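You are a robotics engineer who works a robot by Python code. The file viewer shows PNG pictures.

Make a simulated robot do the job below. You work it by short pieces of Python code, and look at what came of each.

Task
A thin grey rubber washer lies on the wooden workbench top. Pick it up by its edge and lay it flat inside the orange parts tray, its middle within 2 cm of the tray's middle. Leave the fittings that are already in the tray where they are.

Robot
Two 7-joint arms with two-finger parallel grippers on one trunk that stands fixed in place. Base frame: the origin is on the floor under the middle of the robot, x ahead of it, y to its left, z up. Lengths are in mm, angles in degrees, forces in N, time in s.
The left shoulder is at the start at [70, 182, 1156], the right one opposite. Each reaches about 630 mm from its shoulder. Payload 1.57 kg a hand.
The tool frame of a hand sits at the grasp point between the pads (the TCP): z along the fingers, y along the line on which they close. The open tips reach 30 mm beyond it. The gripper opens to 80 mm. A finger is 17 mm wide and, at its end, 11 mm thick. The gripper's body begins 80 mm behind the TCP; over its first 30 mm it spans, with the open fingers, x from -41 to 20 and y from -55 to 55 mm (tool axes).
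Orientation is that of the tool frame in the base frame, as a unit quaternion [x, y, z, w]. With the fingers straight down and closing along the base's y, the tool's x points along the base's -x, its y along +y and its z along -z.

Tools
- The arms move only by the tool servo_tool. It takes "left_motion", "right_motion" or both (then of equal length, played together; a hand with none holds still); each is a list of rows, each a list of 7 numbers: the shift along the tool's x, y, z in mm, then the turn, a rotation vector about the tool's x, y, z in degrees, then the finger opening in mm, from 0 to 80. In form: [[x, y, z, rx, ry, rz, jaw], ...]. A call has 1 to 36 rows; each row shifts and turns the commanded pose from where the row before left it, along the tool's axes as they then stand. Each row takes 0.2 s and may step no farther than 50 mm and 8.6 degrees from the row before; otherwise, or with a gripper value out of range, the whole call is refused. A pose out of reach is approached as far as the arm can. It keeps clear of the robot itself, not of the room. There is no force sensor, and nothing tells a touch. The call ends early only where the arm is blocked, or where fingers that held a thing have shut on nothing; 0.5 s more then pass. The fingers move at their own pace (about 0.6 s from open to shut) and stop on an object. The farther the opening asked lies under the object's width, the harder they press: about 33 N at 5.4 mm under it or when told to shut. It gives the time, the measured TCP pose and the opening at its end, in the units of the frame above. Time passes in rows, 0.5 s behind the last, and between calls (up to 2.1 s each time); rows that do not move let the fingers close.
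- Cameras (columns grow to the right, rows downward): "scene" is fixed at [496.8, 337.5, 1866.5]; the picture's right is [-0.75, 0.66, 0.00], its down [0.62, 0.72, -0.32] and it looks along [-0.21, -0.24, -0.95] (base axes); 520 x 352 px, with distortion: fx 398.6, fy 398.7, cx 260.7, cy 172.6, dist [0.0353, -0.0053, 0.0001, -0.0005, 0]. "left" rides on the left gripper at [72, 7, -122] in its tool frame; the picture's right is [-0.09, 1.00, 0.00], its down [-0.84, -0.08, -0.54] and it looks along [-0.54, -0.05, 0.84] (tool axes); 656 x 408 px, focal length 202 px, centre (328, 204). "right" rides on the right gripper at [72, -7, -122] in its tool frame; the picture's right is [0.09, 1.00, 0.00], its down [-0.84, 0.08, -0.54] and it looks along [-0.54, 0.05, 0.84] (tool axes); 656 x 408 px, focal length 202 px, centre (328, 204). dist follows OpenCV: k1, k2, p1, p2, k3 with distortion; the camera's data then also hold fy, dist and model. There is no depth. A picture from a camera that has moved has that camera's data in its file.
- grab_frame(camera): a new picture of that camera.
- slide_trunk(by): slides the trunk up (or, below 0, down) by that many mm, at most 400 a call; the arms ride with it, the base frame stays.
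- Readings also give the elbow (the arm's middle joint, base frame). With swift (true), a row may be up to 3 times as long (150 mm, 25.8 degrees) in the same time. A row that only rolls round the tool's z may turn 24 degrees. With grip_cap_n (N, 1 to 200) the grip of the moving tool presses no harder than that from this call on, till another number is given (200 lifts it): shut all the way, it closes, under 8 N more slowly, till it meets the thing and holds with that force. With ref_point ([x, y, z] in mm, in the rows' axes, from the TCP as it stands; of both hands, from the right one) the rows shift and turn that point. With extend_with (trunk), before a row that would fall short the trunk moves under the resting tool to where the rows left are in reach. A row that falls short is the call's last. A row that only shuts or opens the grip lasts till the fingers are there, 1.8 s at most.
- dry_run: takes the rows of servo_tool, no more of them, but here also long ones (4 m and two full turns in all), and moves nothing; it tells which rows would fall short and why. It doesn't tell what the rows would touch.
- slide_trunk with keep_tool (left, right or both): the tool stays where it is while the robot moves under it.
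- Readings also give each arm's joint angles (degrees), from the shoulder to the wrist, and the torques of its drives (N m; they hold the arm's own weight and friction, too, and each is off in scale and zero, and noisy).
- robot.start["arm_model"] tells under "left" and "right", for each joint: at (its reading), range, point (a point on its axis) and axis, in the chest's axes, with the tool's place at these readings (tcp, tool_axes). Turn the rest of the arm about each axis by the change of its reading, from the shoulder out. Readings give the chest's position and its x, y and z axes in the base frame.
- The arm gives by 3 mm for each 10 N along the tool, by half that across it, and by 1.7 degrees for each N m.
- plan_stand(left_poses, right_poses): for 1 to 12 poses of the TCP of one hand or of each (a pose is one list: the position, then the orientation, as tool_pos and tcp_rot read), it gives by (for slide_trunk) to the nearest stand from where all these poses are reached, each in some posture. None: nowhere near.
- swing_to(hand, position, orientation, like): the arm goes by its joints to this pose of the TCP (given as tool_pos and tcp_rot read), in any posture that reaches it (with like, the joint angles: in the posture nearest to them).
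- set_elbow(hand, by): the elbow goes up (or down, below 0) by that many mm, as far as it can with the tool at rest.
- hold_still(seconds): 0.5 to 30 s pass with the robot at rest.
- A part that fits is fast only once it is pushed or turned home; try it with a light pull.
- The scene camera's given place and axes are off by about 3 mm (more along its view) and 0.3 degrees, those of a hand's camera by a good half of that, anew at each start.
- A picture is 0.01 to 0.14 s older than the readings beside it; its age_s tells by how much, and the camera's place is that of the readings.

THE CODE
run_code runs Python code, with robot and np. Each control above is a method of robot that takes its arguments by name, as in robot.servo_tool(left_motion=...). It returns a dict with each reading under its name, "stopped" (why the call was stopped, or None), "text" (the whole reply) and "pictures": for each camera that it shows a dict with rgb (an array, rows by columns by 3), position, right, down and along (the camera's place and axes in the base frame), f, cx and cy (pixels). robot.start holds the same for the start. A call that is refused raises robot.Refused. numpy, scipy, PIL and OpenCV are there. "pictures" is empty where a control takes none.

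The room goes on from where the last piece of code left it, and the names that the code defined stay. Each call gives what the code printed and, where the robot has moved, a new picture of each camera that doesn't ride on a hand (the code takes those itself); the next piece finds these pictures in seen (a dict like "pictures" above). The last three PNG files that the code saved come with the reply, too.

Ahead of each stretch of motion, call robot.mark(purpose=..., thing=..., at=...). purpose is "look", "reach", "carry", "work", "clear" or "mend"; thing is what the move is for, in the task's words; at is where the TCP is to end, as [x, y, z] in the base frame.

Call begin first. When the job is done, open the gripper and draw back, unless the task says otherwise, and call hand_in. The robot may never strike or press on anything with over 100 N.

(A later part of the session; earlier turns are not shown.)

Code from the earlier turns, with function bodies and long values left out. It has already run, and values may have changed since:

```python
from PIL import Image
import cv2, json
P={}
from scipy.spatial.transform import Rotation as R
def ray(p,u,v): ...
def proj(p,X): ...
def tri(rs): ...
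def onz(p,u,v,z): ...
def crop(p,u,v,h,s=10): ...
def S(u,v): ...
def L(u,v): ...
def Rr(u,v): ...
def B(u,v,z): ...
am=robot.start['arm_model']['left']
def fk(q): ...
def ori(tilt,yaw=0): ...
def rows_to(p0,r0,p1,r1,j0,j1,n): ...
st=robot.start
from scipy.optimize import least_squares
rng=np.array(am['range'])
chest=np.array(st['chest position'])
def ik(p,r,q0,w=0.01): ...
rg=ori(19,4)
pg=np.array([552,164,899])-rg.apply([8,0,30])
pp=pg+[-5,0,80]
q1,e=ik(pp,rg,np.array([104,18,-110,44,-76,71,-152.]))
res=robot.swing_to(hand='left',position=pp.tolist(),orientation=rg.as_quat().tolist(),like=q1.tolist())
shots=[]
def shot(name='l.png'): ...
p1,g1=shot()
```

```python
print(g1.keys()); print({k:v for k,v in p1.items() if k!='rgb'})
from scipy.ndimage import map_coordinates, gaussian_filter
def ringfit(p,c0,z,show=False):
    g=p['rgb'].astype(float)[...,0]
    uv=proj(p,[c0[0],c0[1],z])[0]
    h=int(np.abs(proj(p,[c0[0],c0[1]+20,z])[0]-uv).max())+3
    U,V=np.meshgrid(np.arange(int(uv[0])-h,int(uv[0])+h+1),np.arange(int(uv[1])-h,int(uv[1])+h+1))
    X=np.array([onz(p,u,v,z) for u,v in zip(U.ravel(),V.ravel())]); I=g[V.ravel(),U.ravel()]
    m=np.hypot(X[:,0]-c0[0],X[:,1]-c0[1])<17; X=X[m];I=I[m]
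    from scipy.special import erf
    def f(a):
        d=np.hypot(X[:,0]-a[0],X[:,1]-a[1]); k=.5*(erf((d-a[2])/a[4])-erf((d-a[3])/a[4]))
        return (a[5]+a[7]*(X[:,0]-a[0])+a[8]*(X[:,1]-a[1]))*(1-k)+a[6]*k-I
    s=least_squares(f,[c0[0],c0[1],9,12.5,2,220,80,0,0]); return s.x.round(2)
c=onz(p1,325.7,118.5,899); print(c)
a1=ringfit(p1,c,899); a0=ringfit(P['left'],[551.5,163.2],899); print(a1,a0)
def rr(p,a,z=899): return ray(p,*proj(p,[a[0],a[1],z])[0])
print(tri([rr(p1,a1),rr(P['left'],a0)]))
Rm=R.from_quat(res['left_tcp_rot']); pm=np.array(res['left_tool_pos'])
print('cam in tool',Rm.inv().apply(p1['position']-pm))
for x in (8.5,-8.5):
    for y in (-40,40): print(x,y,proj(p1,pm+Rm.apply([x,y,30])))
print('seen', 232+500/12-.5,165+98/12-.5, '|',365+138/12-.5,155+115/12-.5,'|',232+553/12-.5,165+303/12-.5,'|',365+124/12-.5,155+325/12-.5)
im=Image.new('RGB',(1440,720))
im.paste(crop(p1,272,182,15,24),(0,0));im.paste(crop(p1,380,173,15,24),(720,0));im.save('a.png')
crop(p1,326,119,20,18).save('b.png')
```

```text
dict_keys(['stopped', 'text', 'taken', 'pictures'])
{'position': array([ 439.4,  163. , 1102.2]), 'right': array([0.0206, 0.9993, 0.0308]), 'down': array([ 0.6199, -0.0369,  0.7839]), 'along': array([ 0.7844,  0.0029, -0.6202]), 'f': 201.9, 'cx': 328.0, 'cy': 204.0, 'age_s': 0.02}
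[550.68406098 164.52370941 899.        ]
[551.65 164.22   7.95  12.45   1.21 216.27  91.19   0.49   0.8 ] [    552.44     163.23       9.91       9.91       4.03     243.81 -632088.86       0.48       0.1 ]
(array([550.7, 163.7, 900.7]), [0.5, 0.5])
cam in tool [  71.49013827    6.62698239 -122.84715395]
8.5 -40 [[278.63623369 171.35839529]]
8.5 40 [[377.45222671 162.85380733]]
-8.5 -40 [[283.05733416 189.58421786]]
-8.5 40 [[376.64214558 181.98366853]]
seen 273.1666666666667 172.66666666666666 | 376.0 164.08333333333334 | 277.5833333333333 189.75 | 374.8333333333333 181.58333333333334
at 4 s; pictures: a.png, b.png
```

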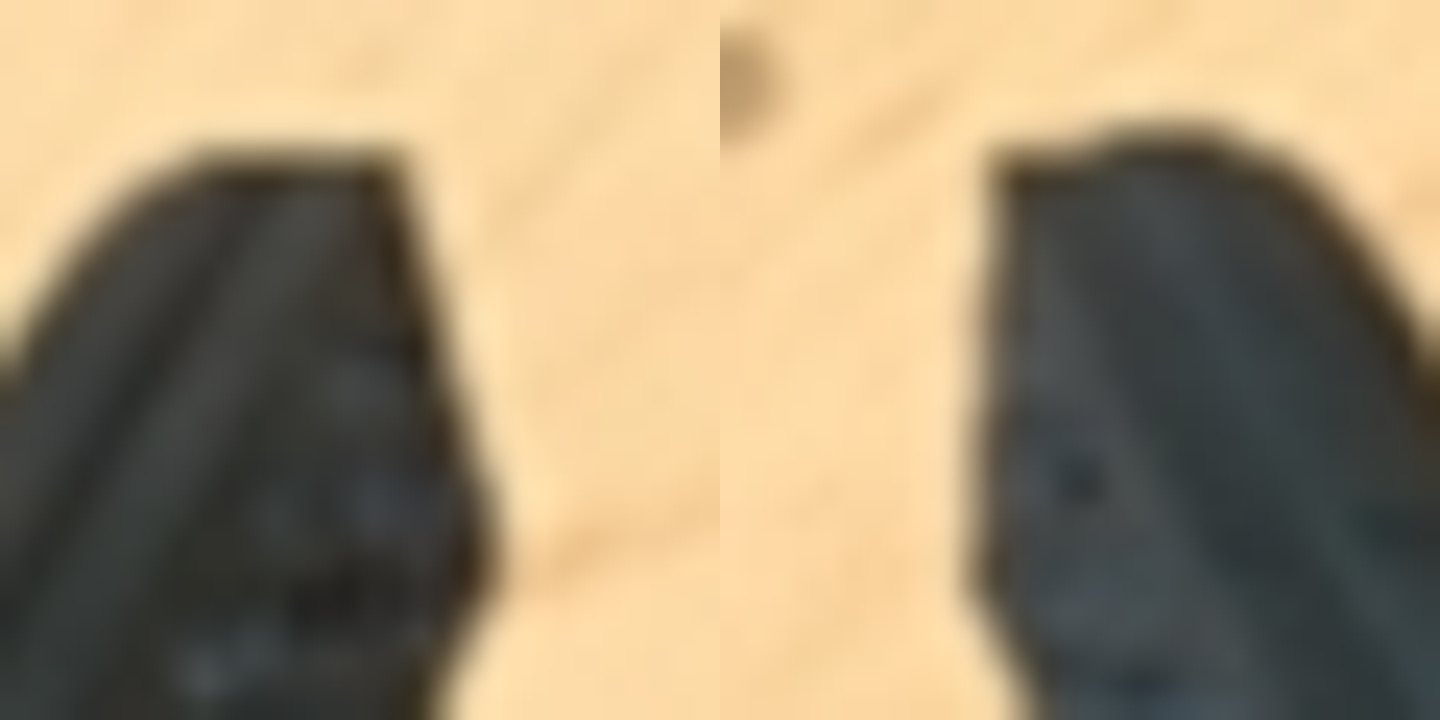

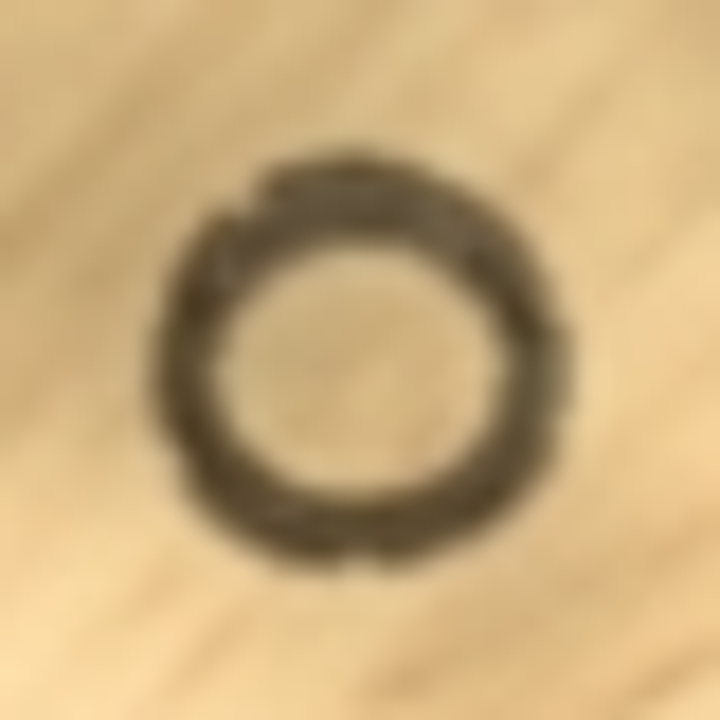

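```python
def pose(r): return np.array(r['left_tool_pos']),R.from_quat(r['left_tcp_rot'])
def tipcam(p,D=164.9):
    o,d=ray(p,324.65,168.3); return o+d*D
def path_rows(p0,r0,wps):
    out=[];pp_,rp=np.array(p0,float),r0
    for p,r,j in wps:
        out.append([float(x) for x in [*rp.inv().apply(p-pp_),*np.degrees((rp.inv()*r).as_rotvec()),j]]);pp_,rp=p,r
    return out
pm,Rm=pose(res); print(tipcam(p1),pm+Rm.apply([8.5,0,30]))
d=np.array([549.5,164,912])-tipcam(p1); print(d)
ss=[.15,.45,.75,.93,1]
rows=path_rows(pm,Rm,[(pm+d*s,Rm,80-42*s if s<.9 else 38) for s in ss])
dr=robot.dry_run(left_motion=rows+path_rows(pm,Rm,[(pm+[0,0,-16],Rm,38)])); print(dr['text'])
if 'short' not in dr['text'] or 'no row' in dr['text'].lower():
    res=robot.servo_tool(left_motion=rows); print(pm+d); print(res['text'])
    p2,g2=shot(); print({k:v for k,v in p2.items() if k!='rgb'})
    crop(p2,326,165,45,10).save('a.png')
```

```text
[548.90514654 161.83811699 978.91462817] [548.66178779 164.10516281 977.96406626]
[  0.59485346   2.16188301 -66.91462817]
every row is in reach
[547.59485346 166.06188301 942.18537183]
time_s: 6.2
left_tool_pos: [546.6, 166.8, 943.1]
left_tcp_rot: [-0.034, 0.986, 0.007, 0.165]
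left_opening: 38.0
left_joint angles: [95.7, 17.8, -110.7, 45.5, -82.9, 64.1, -147.7]
left_joint torques: [8.59, 0.23, 2.49, -0.73, -0.11, -0.1, -0.01]
left_elbow: [283.5, 229.2, 1168.7]
right_tool_pos: [346.0, -252.7, 1153.7]
right_tcp_rot: [0.001, 1.0, 0.001, -0.001]
right_opening: 79.9
right_joint angles: [139.1, 48.5, -108.5, 79.7, -61.5, 114.3, -147.7]
right_joint torques: [5.07, -2.08, 2.3, -1.21, 0.0, 0.03, 0.01]
right_elbow: [183.0, -333.4, 1270.9]
left joints allow a turn about the tool's z of: [20.0, -320.0]
trunk travel left (down, up): [-793.0, 147.0]
chest position: [3.0, -2.2, 1156.0]
chest axes: [[1.0, 0.0, -0.0032], [0.0, 1.0, 0.0005], [0.0032, -0.0005, 1.0]]
{'position': array([ 437.6,  167.7, 1035.2]), 'right': array([0.0181, 0.9993, 0.0313]), 'down': array([ 0.6188, -0.0358,  0.7848]), 'along': array([ 0.7854,  0.0052, -0.619 ]), 'f': 201.9, 'cx': 328.0, 'cy': 204.0, 'age_s': 0.022}
at 6 s; pictures: scene, l.png, a.png
```

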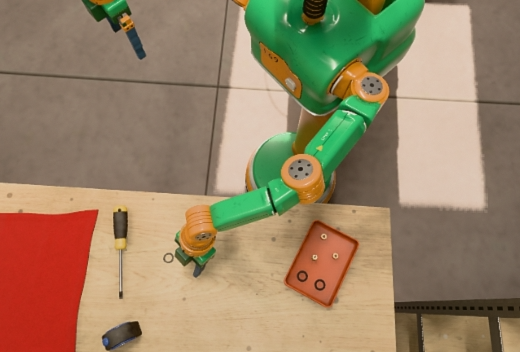

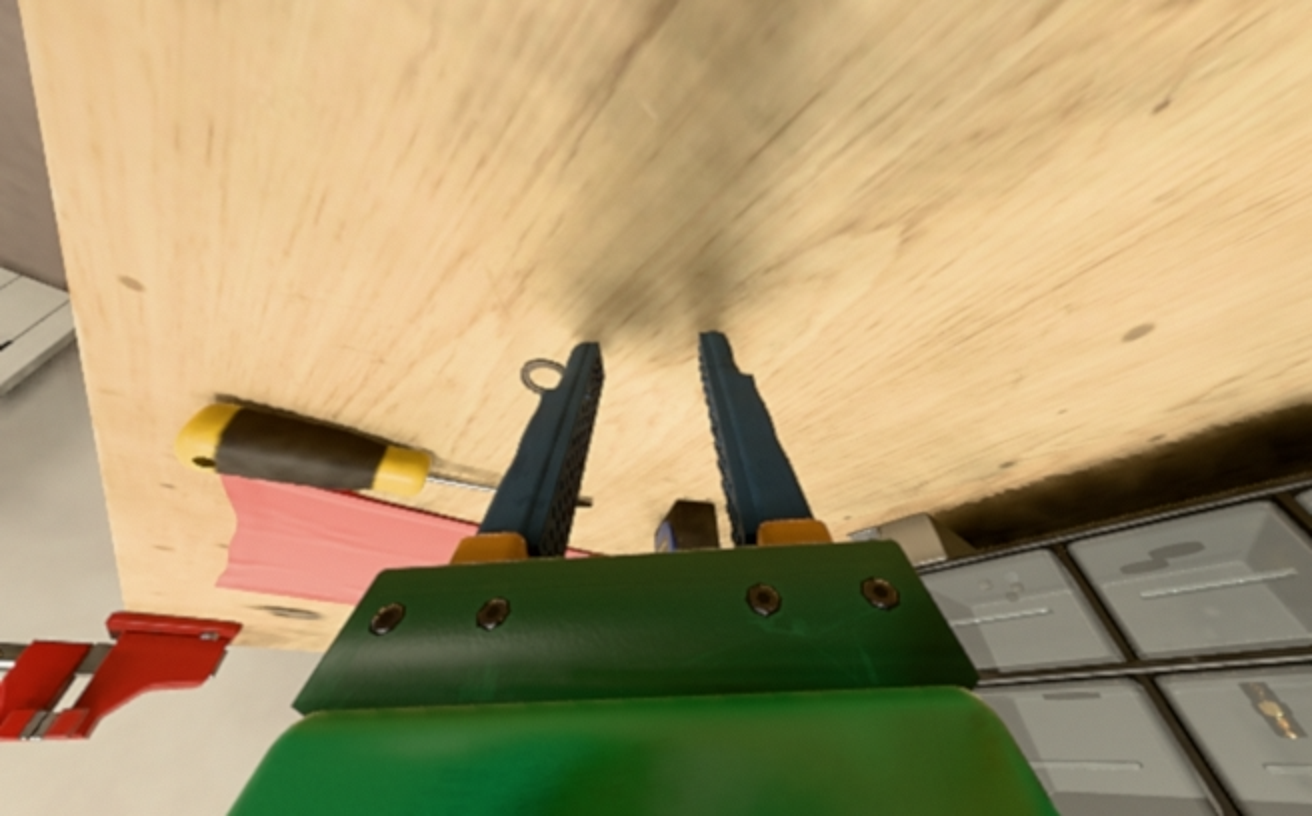

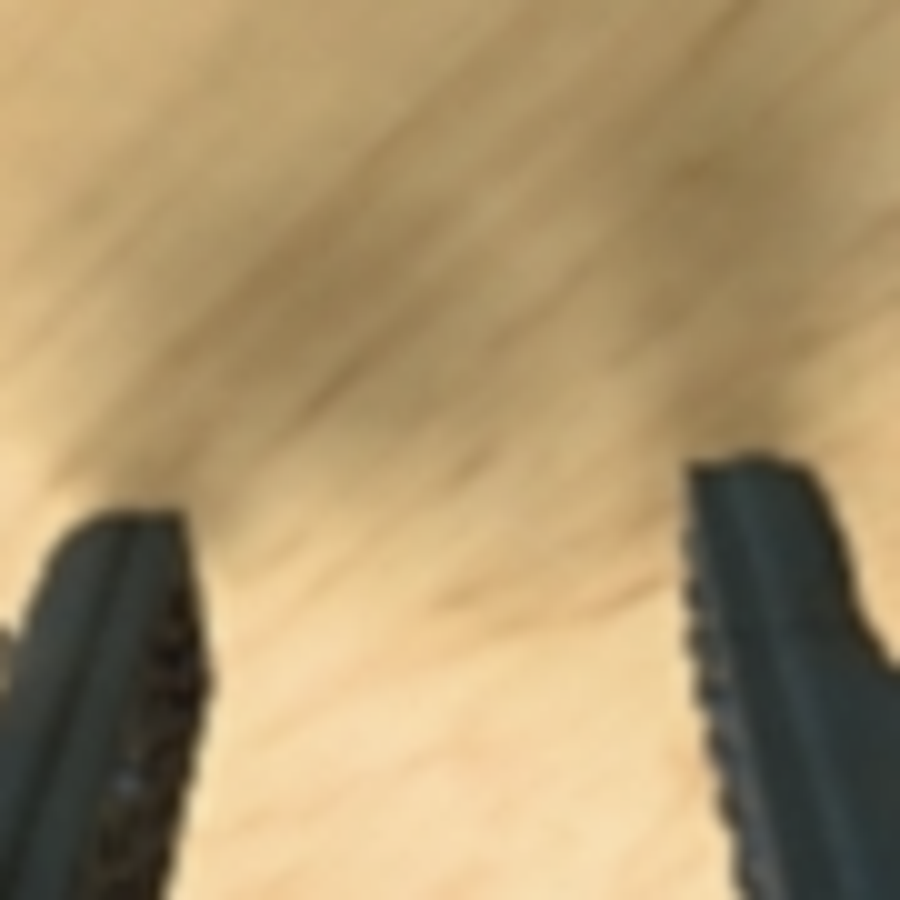

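```python
s_a=seen['scene']
res=robot.hold_still(seconds=0.5)
p3,g3=shot(); s_b=robot.grab_frame(camera='scene')['pictures']['scene']
im=Image.new('RGB',(1200,1200))
im.paste(crop(p2,272,188,20,15),(0,0));im.paste(crop(p3,272,188,20,15),(600,0));im.paste(crop(s_a,168,258,20,15),(0,600));im.paste(crop(s_b,168,258,20,15),(600,600));im.save('a.png')
for s in (s_a,s_b): print(ringfit(s,onz(s,168,258,900),900))
print('old',ringfit(P['scene'],[561,161],900))
print(onz(p3,271.5,187.5,900)); print(res['text'][:300]); print(p3['position'])
# bench height from wood grain
def ortho(p,z,xs,ys):
    X,Y=np.meshgrid(xs,ys); uv=proj(p,np.c_[X.ravel(),Y.ravel(),np.full(X.size,z)])
    g=np.log(p['rgb'].astype(float)[...,1:].mean(2)+5)
    o=map_coordinates(g,[uv[:,1]-.5,uv[:,0]-.5],order=1).reshape(X.shape)
    return gaussian_filter(o,1)-gaussian_filter(o,5)
for box in [((440,530),(60,270)),((440,600),(-60,60)),((440,640),(270,400))]:
    xs=np.arange(*box[0],1.);ys=np.arange(*box[1],1.);zs=np.arange(890,910,.25)
    sc=[np.corrcoef(ortho(p1,z,xs,ys).ravel(),ortho(p3,z,xs,ys).ravel())[0,1] for z in zs]; print(box,zs[np.argmax(sc)],max(sc))
```

```text
[591.64 111.09   8.15  12.29   1.24 211.88 119.68   0.56  -0.16]
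[591.63 111.08   8.13  12.28   1.28 213.31 119.31   0.36  -0.05]
old [561.14 161.13   8.59  11.82   1.73 216.32 102.97   0.18   0.02]
[578.62844369 112.37027016 900.        ]
time_s: 6.7
left_tool_pos: [545.1, 166.4, 943.6]
left_tcp_rot: [-0.034, 0.986, 0.006, 0.165]
left_opening: 38.0
left_joint angles: [95.8, 18.0, -110.8, 46.2, -83.0, 64.0, -147.3]
left_joint torques: [8.14, -0.27, 2.31, -1.02, -0.15, -0.13, -0.02]
left_elbow: [284.9, 230.1, 1173.3]
right_tool_pos: [3
[ 436.5  165.3 1034.6]
((440, 530), (60, 270)) 894.25 -0.2074396548081554
((440, 600), (-60, 60)) 909.75 -0.03438635647231788
((440, 640), (270, 400)) 903.75 -0.05749034232035054
at 7 s; pictures: scene, l.png, a.png
```

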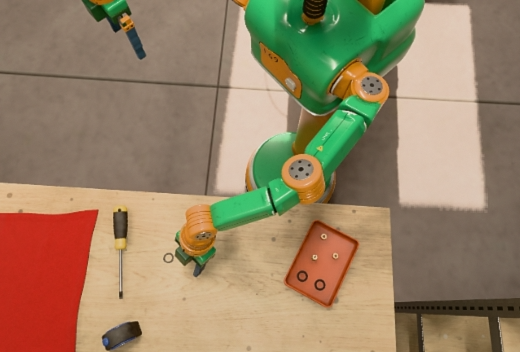

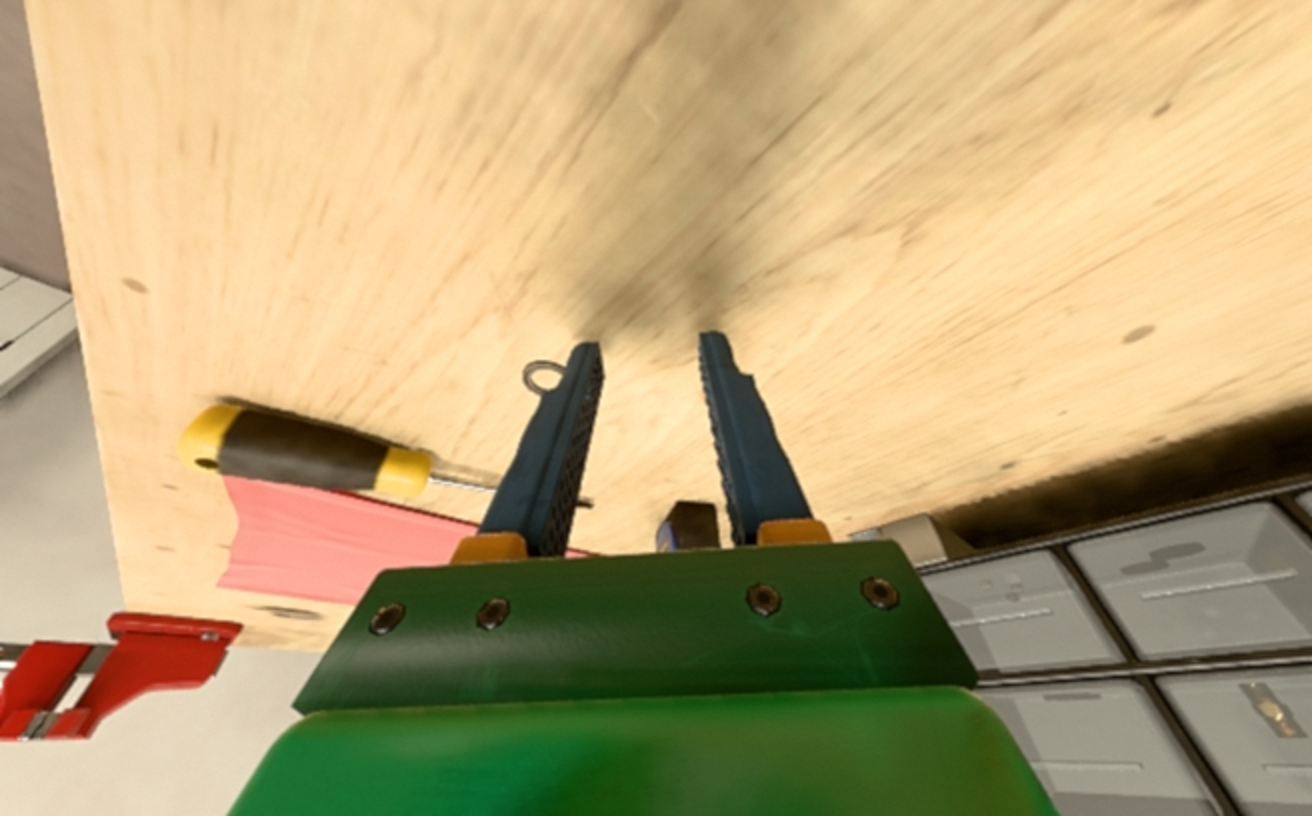

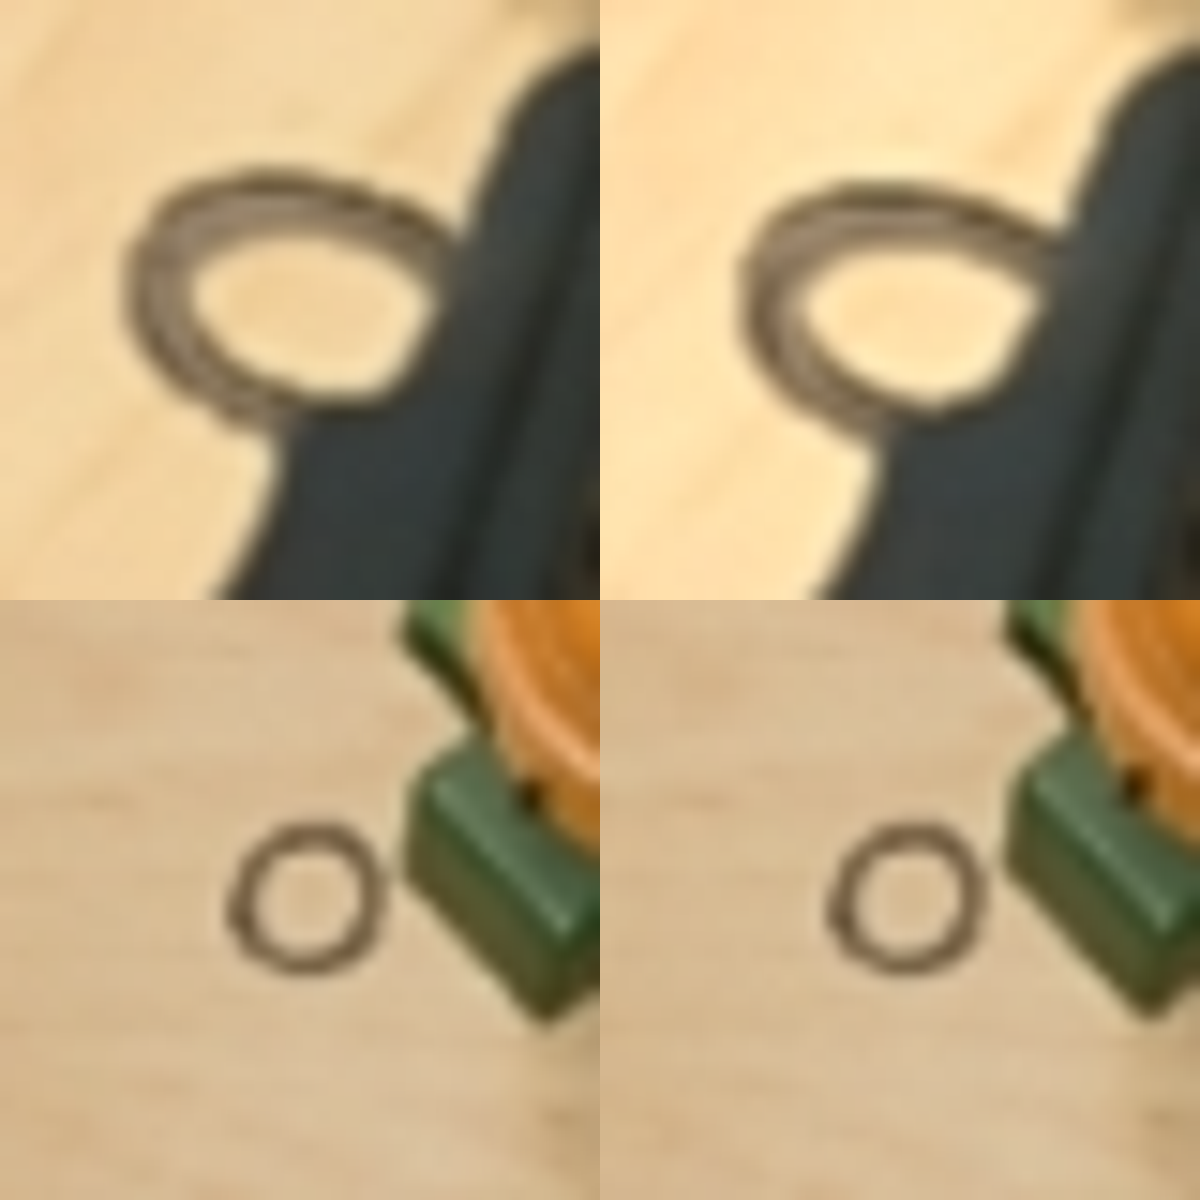

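```python
fmask=np.ones((408,656),np.float32)
cv2.fillPoly(fmask,[np.array([[255,160],[400,152],[520,300],[656,300],[656,408],[100,408],[150,270]])],0)
def ortho2(p,z,xs,ys,s1=1.2,s2=6):
    X,Y=np.meshgrid(xs,ys); uv=proj(p,np.c_[X.ravel(),Y.ravel(),np.full(X.size,z)])
    g=np.log(p['rgb'].astype(float)[...,1:].mean(2)+5)
    o=map_coordinates(g,[uv[:,1],uv[:,0]],order=1,mode='nearest').reshape(X.shape)
    return gaussian_filter(o,s1)-gaussian_filter(o,s2)
xs=np.arange(330,700,1.);ys=np.arange(-80,420,1.)
ims=[ortho2(p,899,xs,ys) for p in (P['scene'],P['left'],p1,p3)]
Image.fromarray(np.clip(128+np.hstack(ims)*2500,0,255).astype(np.uint8)).save('a.png')
pm,Rm=pose(res); qn=np.array(res['left_joint angles'])
for t in (24,25,26,27,28):
  for yaw in (0,-5):
    r=ori(t,yaw); p=np.array([580,116,898])-r.apply([8.5,0,30]); q,e=ik(p,r,qn)
    print(t,yaw,q.round(0),round(e,1),robot.dry_run(left_motion=rows_to(pm,Rm,p,r,38,38,5))['text'][:120])
```

```text
24 0 [  87.   -3. -104.   12.  -84.   60. -163.] 3.2 every row is in reach
24 -5 [  87.   -2. -106.   12.  -80.   60. -170.] 2.6 every row is in reach
25 0 [  87.   -3. -108.   13.  -81.   59. -162.] 0.2 every row is in reach
25 -5 [  88.    1. -107.   19.  -80.   58. -166.] 0.0 every row is in reach
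26 0 [  89.    3. -110.   27.  -84.   57. -153.] 0.0 every row is in reach
26 -5 [  89.    5. -109.   29.  -83.   56. -159.] 0.0 every row is in reach
27 0 [  90.    6. -111.   33.  -86.   55. -149.] 0.0 every row is in reach
27 -5 [  90.    8. -110.   35.  -85.   54. -155.] 0.0 every row is in reach
28 0 [  91.    8. -112.   38.  -88.   54. -145.] 0.0 every row is in reach
28 -5 [  91.   10. -111.   39.  -86.   52. -152.] 0.0 every row is in reach
at 7 s; pictures: scene, a.png
```

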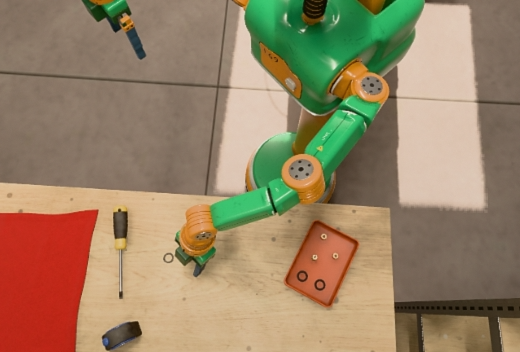

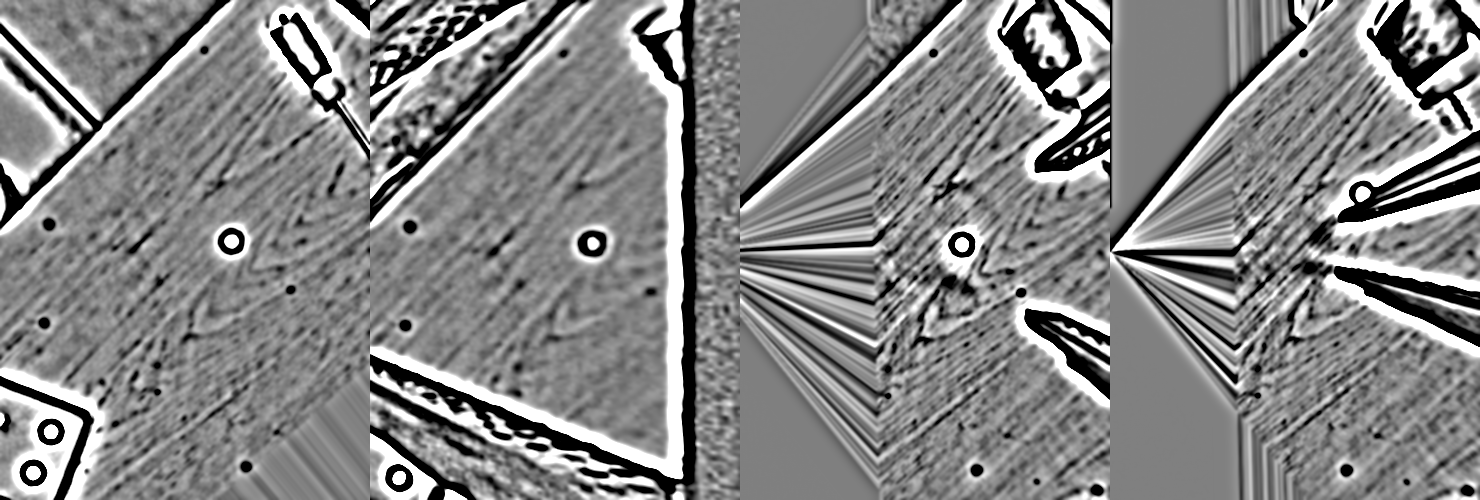

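```python
TIP=np.array([7.6,-2.3,29.3])   # low pad corners' midpoint, in the hand camera's reckoning
pm=np.array([546.4,166.4,943.0]); Rm=pose(res)[1]
print(pm+Rm.apply(TIP),tipcam(p2),tipcam(p3))
r1=ori(26,-3); t0=pm+Rm.apply(TIP); t1=np.array([580,114,909.])
rv=(Rm.inv()*r1).as_rotvec(); wps=[]
for s in [.12,.38,.68,.9,1]:
    r=Rm*R.from_rotvec(rv*s); t=t0+(t1-t0)*s+[0,0,3*np.sin(np.pi*s)]; wps.append((t-r.apply(TIP),r,38))
rows=path_rows(pm,Rm,wps)
robot.mark(purpose='reach',thing='grey rubber washer',at=(wps[-1][0]-[0,0,10]).round(1).tolist())
res=robot.servo_tool(left_motion=rows); cmdp,cmdr=wps[-1][0],r1
print(cmdp,r1.as_quat()); print(res['text'][:330])
p4,g4=shot(); print({k:v for k,v in p4.items() if k!='rgb'}, tipcam(p4))
crop(p4,326,165,45,10).save('a.png')
```

```text
[548.90564044 164.28627581 912.82063725] [547.30178251 166.88000167 912.0868142 ] [546.28138349 164.42368323 911.55817822]
[574.11517406 116.61156705 938.66628627] [ 0.02550603  0.97403617 -0.00588853  0.22487397]
time_s: 8.2
left_tool_pos: [573.9, 117.0, 939.1]
left_tcp_rot: [0.023, 0.975, -0.006, 0.221]
left_opening: 38.0
left_joint angles: [91.8, 7.4, -109.2, 34.9, -84.9, 57.3, -152.7]
left_joint torques: [8.77, 0.36, 1.71, -0.6, -0.26, -0.28, 0.04]
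left_elbow: [290.3, 189.4, 1155.7]
right_tool_pos: [346.8, -253.1, 1154.3]
right_tcp_ro
{'position': array([ 456.5,  129.1, 1017.7]), 'right': array([0.1293, 0.9908, 0.0394]), 'down': array([ 0.5164, -0.1012,  0.8504]), 'along': array([ 0.8466, -0.0896, -0.5247]), 'f': 201.9, 'cx': 328.0, 'cy': 204.0, 'age_s': 0.035} [578.77683154 114.78913078 907.99318394]
at 8 s; pictures: scene, l.png, a.png
```

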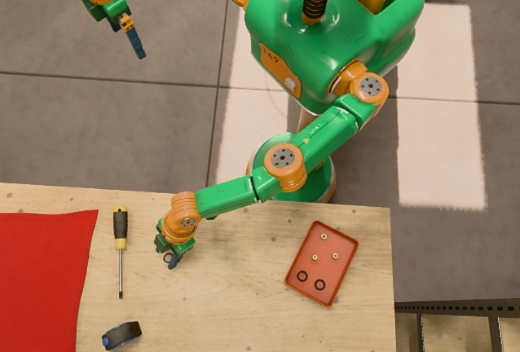

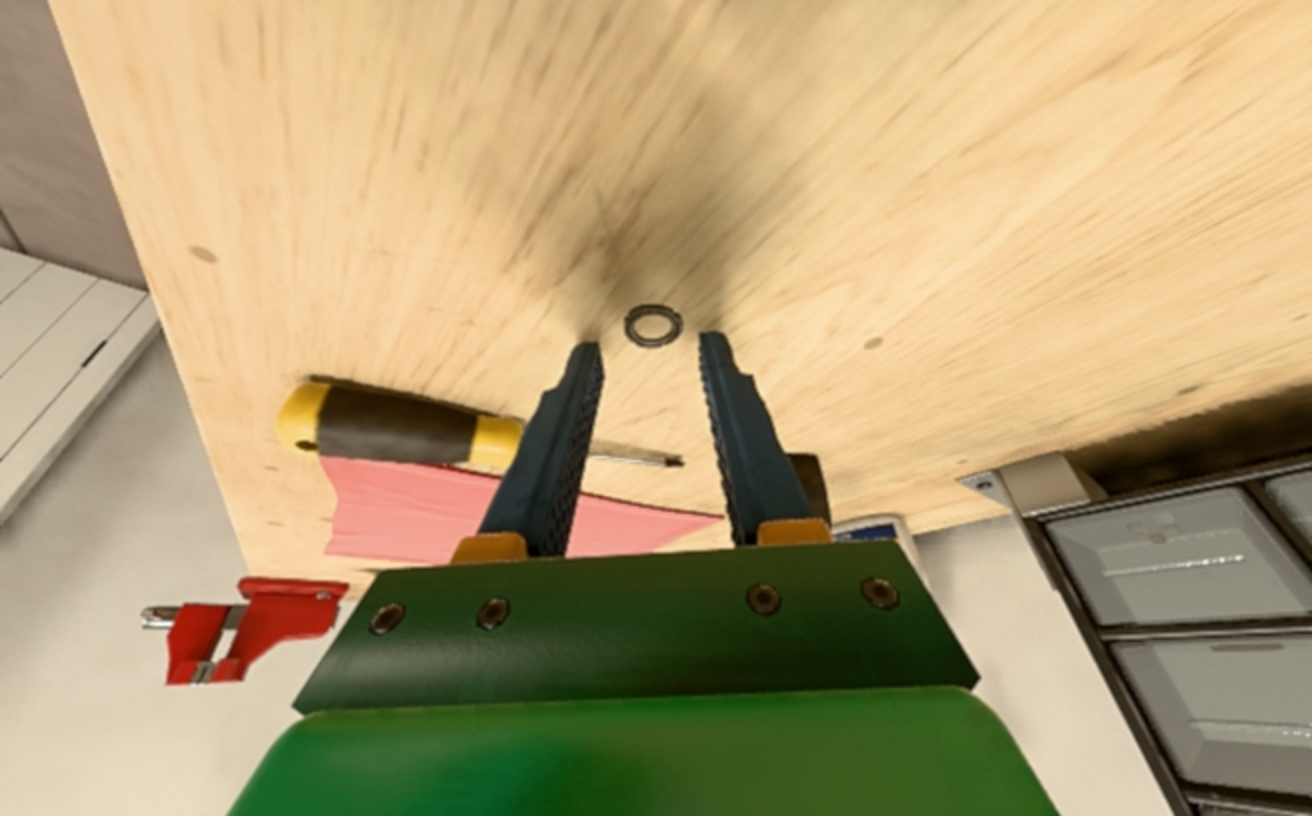

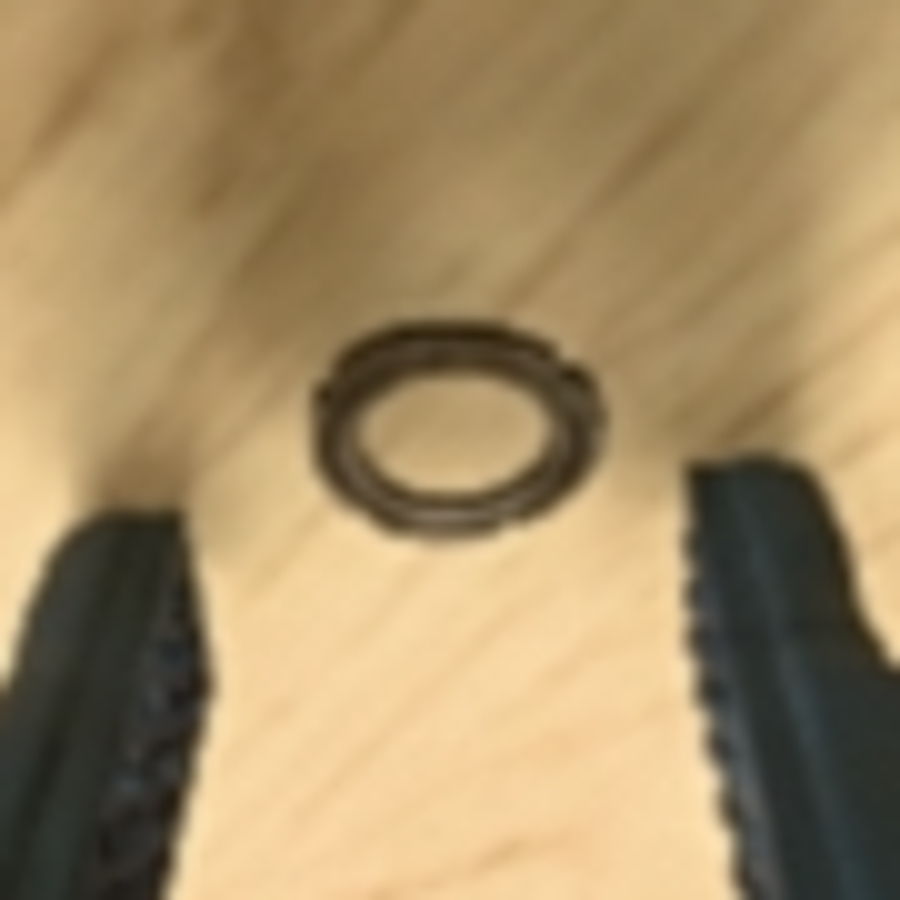

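```python
def adj(p,a):
    q=dict(p); Q=R.from_rotvec(np.radians(a[3:6])); q['position']=p['position']+a[:3]
    for k in('right','down','along'): q[k]=Q.apply(p[k])
    return q
def pj(p,X):
    X=X-p['position']; z=X@p['along']; return np.c_[p['cx']+p['f']*(X@p['right'])/z,p['cy']+p['f']*(X@p['down'])/z]
gx=np.arange(470,680,1.);gy=np.arange(-50,410,1.);GX,GY=np.meshgrid(gx,gy);G=np.c_[GX.ravel(),GY.ravel(),np.full(GX.size,899.)]
from scipy.ndimage import binary_erosion
def orth(p,s1,g=None):
    uv=pj(p,G)
    if g is None: g=np.log(p['rgb'].astype(float)[...,1:].mean(2)+5)
    o=map_coordinates(g,[uv[:,1],uv[:,0]],order=1,mode='nearest').reshape(GX.shape)
    return gaussian_filter(o,s1)-gaussian_filter(o,s1*2.5)
def valid(p):
    rgb=p['rgb'].astype(float); ok=((rgb[...,0]>170)&(rgb[...,1]>140)&(rgb[...,2]>100)).astype(float)
    uv=pj(p,G); m=map_coordinates(ok,[uv[:,1],uv[:,0]],order=0,cval=0).reshape(GX.shape)>.5
    return binary_erosion(m,iterations=9)
def locate(p,ref):
    m=valid(p)&valid(ref); a=np.zeros(6); g=np.log(p['rgb'].astype(float)[...,1:].mean(2)+5)
    for s1 in (2.5,1.3):
        o=orth(ref,s1)[m]
        s=least_squares(lambda x:np.r_[(orth(adj(p,x-10),s1,g)[m]-o)*100,(x-10)*[.5,.5,.5,2,2,2]],a+10,diff_step=1e-3,loss='soft_l1',max_nfev=25); a=s.x-10
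    print('corr',round(np.corrcoef(orth(adj(p,a),1.3)[m],o)[0,1],2),a.round(2),m.sum())
    return adj(p,a)
for p in (p2,p3,p4):
    q=locate(p,p1); print(tipcam(p).round(1),tipcam(q).round(1))
q4=q
print(ringfit(q4,[580,114],900),ringfit(p4,[580,114],900))
for uv in [(299.0,170.7),(349.2,165.8)]:
    o,d=ray(q4,*uv); print(o+d*162.3/(d@q4['along']))
```

```text
corr 0.97 [-0.1  -1.12 -0.28 -0.06 -0.01 -0.1 ] 57966
[547.3 166.9 912.1] [547.2 165.5 911.8]
corr 0.97 [ 0.29  0.61  0.15 -0.07  0.06 -0.07] 58797
[546.3 164.4 911.6] [546.4 164.8 911.6]
corr 0.94 [-0.33 -1.23 -0.05 -0.08 -0.09 -0.11] 43845
[578.8 114.8 908. ] [578.6 113.2 908.2]
[581.4  114.26   7.46  12.78   1.08 194.35  78.15   2.61  -0.48] [581.41 115.91   7.42  12.77   1.11 196.04  77.93   2.81  -0.37]
[576.83154571  92.56627157 909.05272451]
[580.09447454 132.93653885 907.24281283]
at 8 s; pictures: none, as the robot has not moved
```

```python
d=np.array([1.6,1.2,-9.7])
rows=path_rows(cmdp,cmdr,[(cmdp+d*s,cmdr,33) for s in (.4,.75,.93,1)]); cmdp=cmdp+d
res=robot.servo_tool(left_motion=rows); print(cmdp); print(res['text'][:330])
p5,g5=shot(); q5=locate(p5,p1); print(tipcam(q5),ringfit(q5,[581,114],900))
crop(p5,326,165,45,10).save('a.png')
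```

```text
[575.71517406 117.81156705 928.96628627]
time_s: 9.2
left_tool_pos: [576.0, 116.0, 930.9]
left_tcp_rot: [0.022, 0.974, -0.007, 0.225]
left_opening: 33.2
left_joint angles: [89.9, 6.2, -108.8, 31.6, -84.6, 56.0, -154.6]
left_joint torques: [7.2, -0.41, 1.34, -0.81, -0.1, -0.09, 0.03]
left_elbow: [286.7, 187.9, 1147.0]
right_tool_pos: [346.4, -254.2, 1154.0]
right_tcp_ro
corr 0.94 [ 1.35 -0.12 -1.81 -0.1  -0.03 -0.06] 43674
[581.09798414 113.19221592 899.89668244] [581.23 114.2    7.67  12.91   1.17 190.61  75.1    3.07  -0.63]
at 9 s; pictures: scene, l.png, a.png
```

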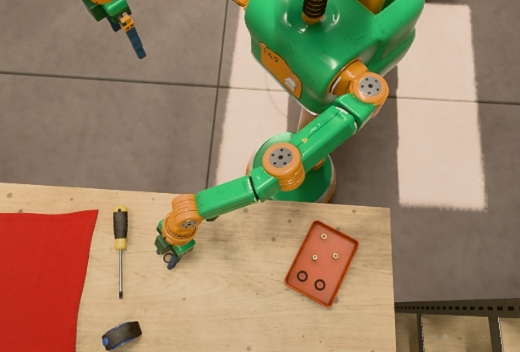

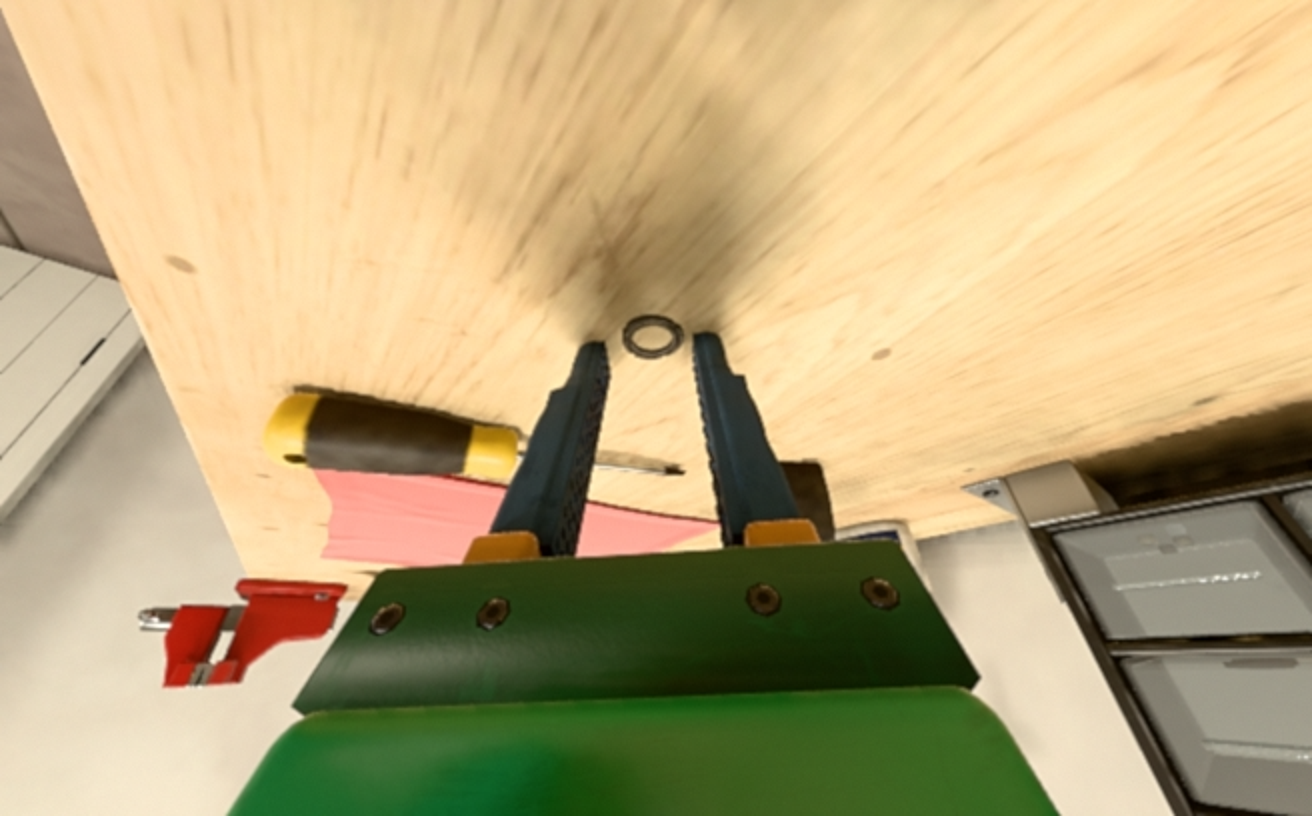

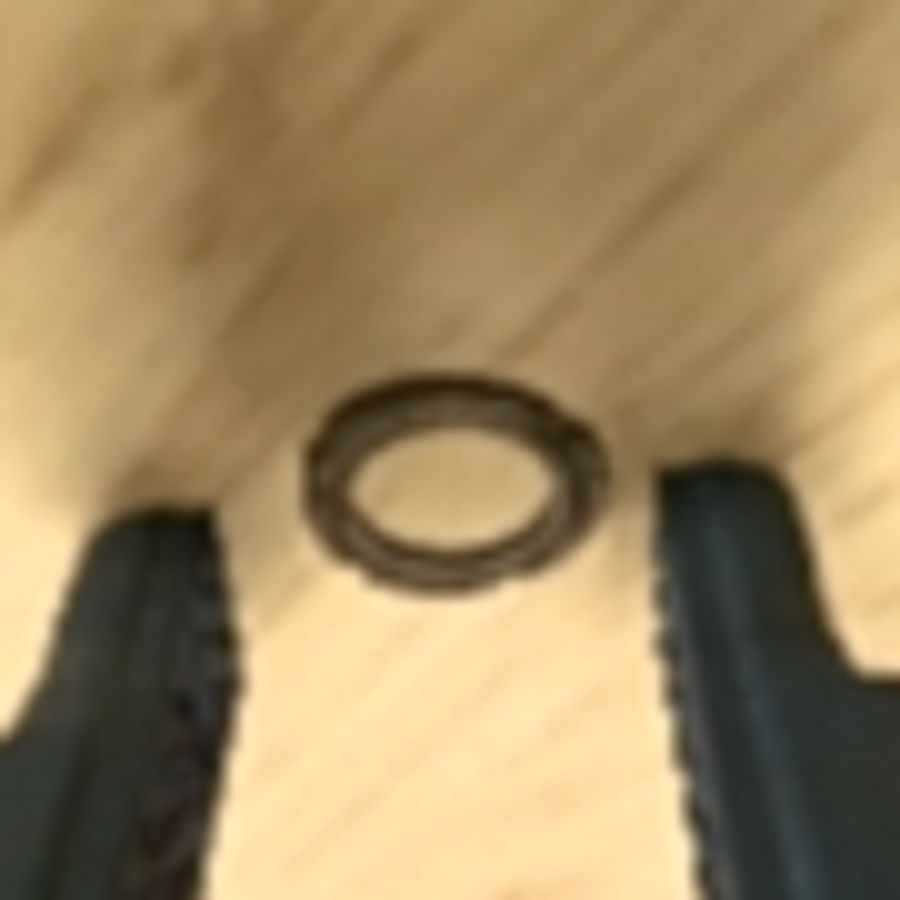

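```python
d=np.array([-.7,.7,-.3])
rows=path_rows(cmdp,cmdr,[(cmdp+d,cmdr,0)])+[[0,0,0,0,0,0,0]]*2; cmdp=cmdp+d
res=robot.servo_tool(left_motion=rows,grip_cap_n=7); print(cmdp); print(res['text'])
p6,g6=shot(); q6=locate(p6,p1); print(tipcam(q6))
crop(p6,326,165,45,10).save('a.png')
```

```text
[575.01517406 118.51156705 928.66628627]
time_s: 10.1
left_tool_pos: [573.8, 117.8, 931.2]
left_tcp_rot: [0.024, 0.973, -0.004, 0.228]
left_opening: 22.9
left_joint angles: [90.3, 7.0, -109.4, 33.7, -85.4, 55.6, -153.1]
left_joint torques: [6.59, -0.49, 1.78, -0.48, 0.11, -0.11, -0.01]
left_elbow: [290.9, 189.3, 1150.5]
right_tool_pos: [346.2, -254.1, 1153.9]
right_tcp_rot: [0.001, 1.0, 0.001, -0.001]
right_opening: 79.9
right_joint angles: [139.1, 48.5, -108.5, 79.6, -61.5, 114.3, -147.8]
right_joint torques: [4.93, -2.6, 2.25, -1.35, -0.01, 0.04, -0.02]
right_elbow: [182.1, -331.4, 1273.7]
left joints allow a turn about the tool's z of: [20.0, -330.0]
trunk travel left (down, up): [-793.0, 147.0]
chest position: [2.7, -0.4, 1156.3]
chest axes: [[1.0, 0.0, -0.0022], [0.0, 1.0, 0.001], [0.0022, -0.001, 1.0]]
corr 0.95 [-0.17 -0.14 -0.99  0.01 -0.06  0.04] 43821
[580.17372426 114.22484111 899.90646826]
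at 10 s; pictures: scene, l.png, a.png
```

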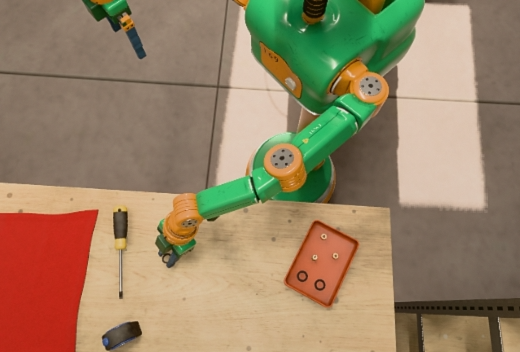

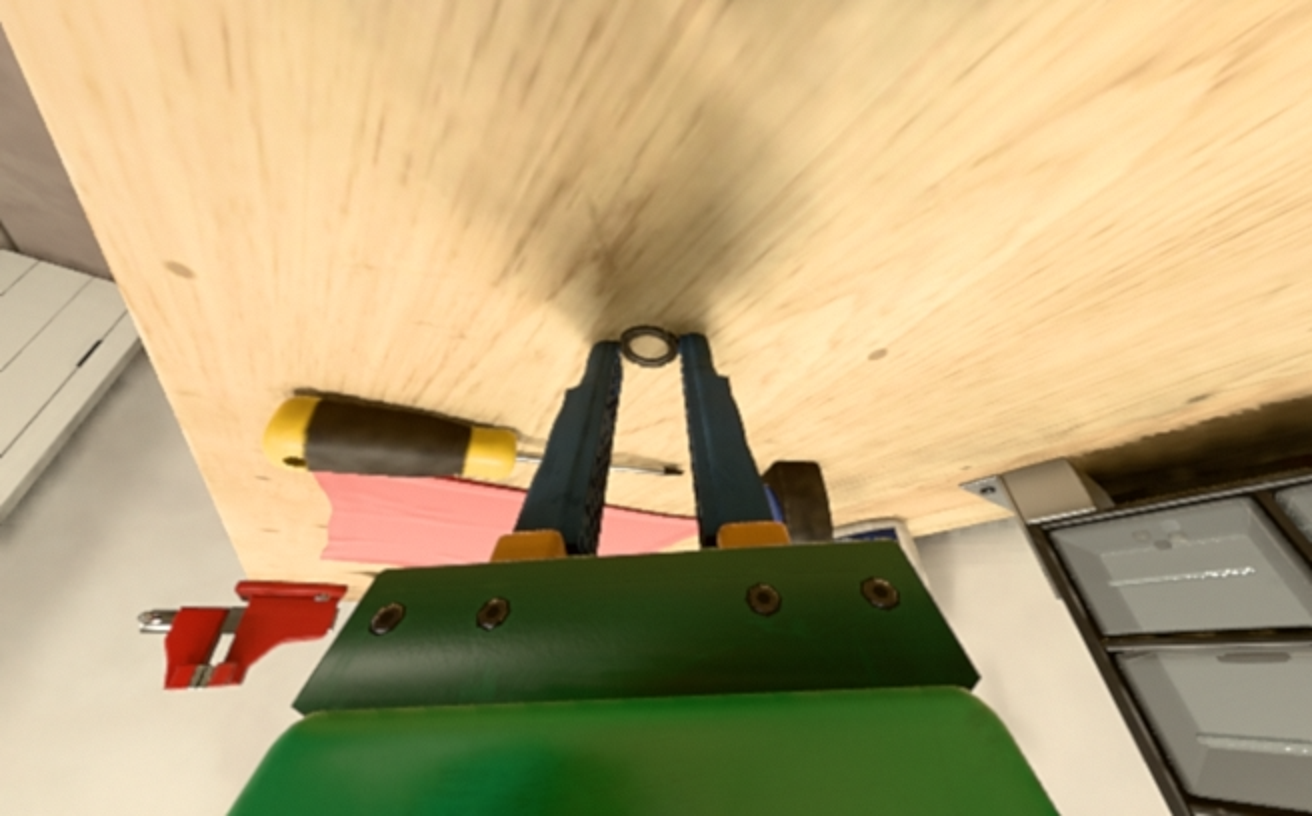

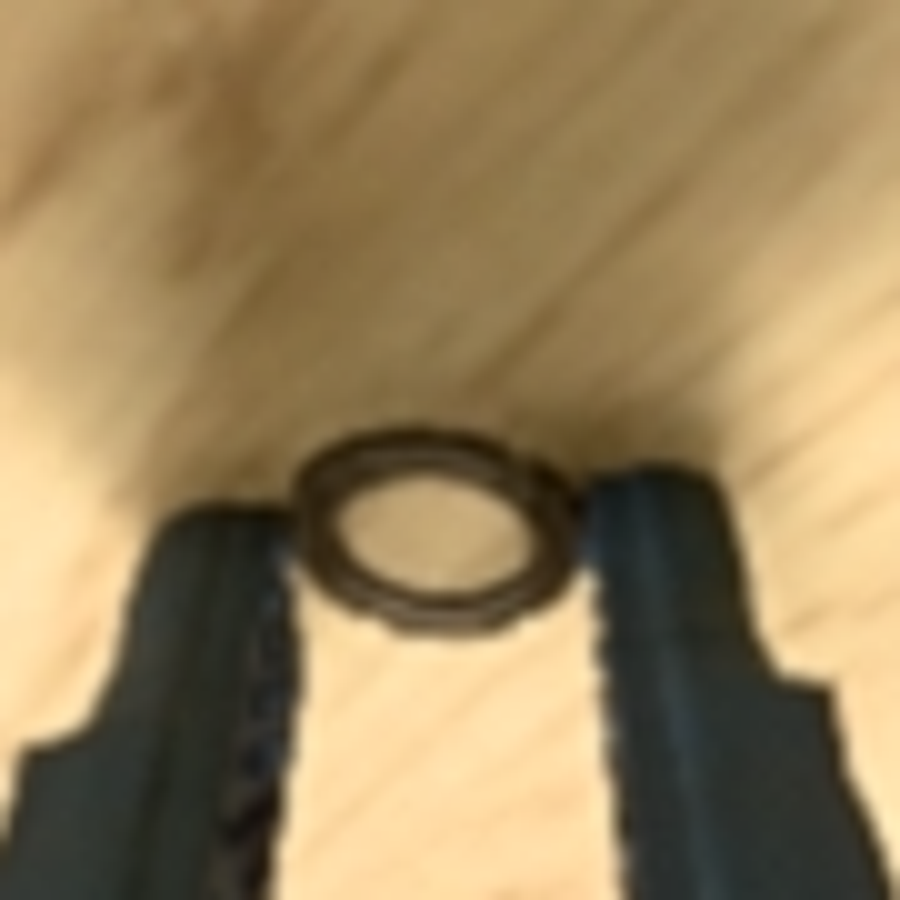

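```python
def ringmask(p,c,n,Ro,Ri,T,box,ss=8):
    n=n/np.linalg.norm(n); a=np.cross(n,[0,1,0]); a/=np.linalg.norm(a); b=np.cross(n,a)
    u0,v0,w=box; U,V=np.meshgrid(u0+(np.arange(w*ss)+.5)/ss-.5,v0+(np.arange(w*ss)+.5)/ss-.5)
    D=((U-p['cx'])/p['f'])[...,None]*p['right']+((V-p['cy'])/p['f'])[...,None]*p['down']+p['along']
    o=p['position']-c; rs_=[]
    for h in (-T/2,0,T/2):
        t=(h-o@n)/(D@n); X=o+D*t[...,None]; rs_.append(np.hypot(X@a,X@b))
    rs_=np.array(rs_); m=np.clip((Ro-rs_.min(0))/.2+.5,0,1)*np.clip((rs_.max(0)-Ri)/.2+.5,0,1)
    return gaussian_filter(m,ss*.45).reshape(w,ss,w,ss).mean((1,3))
def fit3(p,c0,dims=None,box=(305,150,42),n0=(0,0),fixz=None,cols=None,ch=0):
    u0,v0,w=box; I=p['rgb'][v0:v0+w,u0:u0+w,ch].astype(float); U,V=np.meshgrid(np.arange(w)+u0,np.arange(w)+v0)
    m=(U>=cols[0])&(U<=cols[1])
    def f(x):
        c=c0+x[:3]; dm=dims if dims is not None else x[5:8]
        if fixz is not None: c[2]=fixz+dm[2]/2
        k=ringmask(p,c,np.array([x[3],x[4],1.]),*dm,box,4)
        uu=(U-U.mean())/20;vv=(V-V.mean())/20
        A=np.stack([(1-k),(1-k)*uu,(1-k)*vv,(1-k)*uu*uu,(1-k)*vv*vv,(1-k)*uu*vv,k,k*vv],-1)[m]
        return A@np.linalg.lstsq(A,I[m],rcond=None)[0]-I[m]
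    s=least_squares(lambda x:f(x-10),np.array([0,0,0,*n0,12,8.5,2.])+10,diff_step=1e-3); x=s.x-10
    print('c',(c0+x[:3]).round(1),'tilt',np.degrees(np.arctan(x[3:5])).round(1),'dims',x[5:].round(2),'rms',np.sqrt(np.mean(s.fun**2)).round(1)); return x
x5=fit3(q5,np.array([581.2,114.2,900]),fixz=899,cols=(308,344)); dims=x5[5:8]
x6=fit3(q6,np.array([582,114.2,902.]),dims=dims,cols=(312,337))
def carry(t0,r0,t1,r1,n,lift):
    rv=(r0.inv()*r1).as_rotvec(); w=[]
    for i in range(1,n+1):
        u=i/n; s=u*u*(3-2*u); r=r0*R.from_rotvec(rv*s); w.append((t0+(t1-t0)*s+[0,0,lift*np.sin(np.pi*u)]-r.apply(TIP),r,0))
    return w
tc=cmdp+cmdr.apply(TIP)
for yaw in (30,40,50):
    w=[(cmdp+[0,0,25],cmdr,0)]+carry(tc+[0,0,25],cmdr,np.array([318,370,935.]),ori(26,yaw),14,25)
    print(yaw,robot.dry_run(left_motion=path_rows(cmdp,cmdr,w+[(w[-1][0]-[0,0,35],w[-1][1],0)]))['text'])
    q=np.array(res['left_joint angles'])
    for p,r,j in w: q,e=ik(p,r,q)
    print(q.round(0),e)
im=Image.new('RGB',(1440,720)); im.paste(crop(p5,325,170,24,15),(0,0)); im.paste(crop(p6,325,170,24,15),(720,0)); im.save('a.png')
```

```text
c [581.6 114.1 785.1] tilt [ 0.2 -0.6] dims [12.51  8.12  1.49] rms 13.6
c [586.3 112.9 899.6] tilt [-1.6 -6. ] dims [12.   8.5  2. ] rms 14.5
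30 every row is in reach
[ 123.  105. -118.  131. -115.   84. -123.] 0.0005114420209578409
40 every row is in reach
[ 124.  100. -121.  132. -117.   88. -108.] 0.0005111772313682078
50 every row is in reach
[ 125.   94. -124.  131. -117.   91.  -94.] 0.0005100994011416656
at 10 s; pictures: scene, a.png
```

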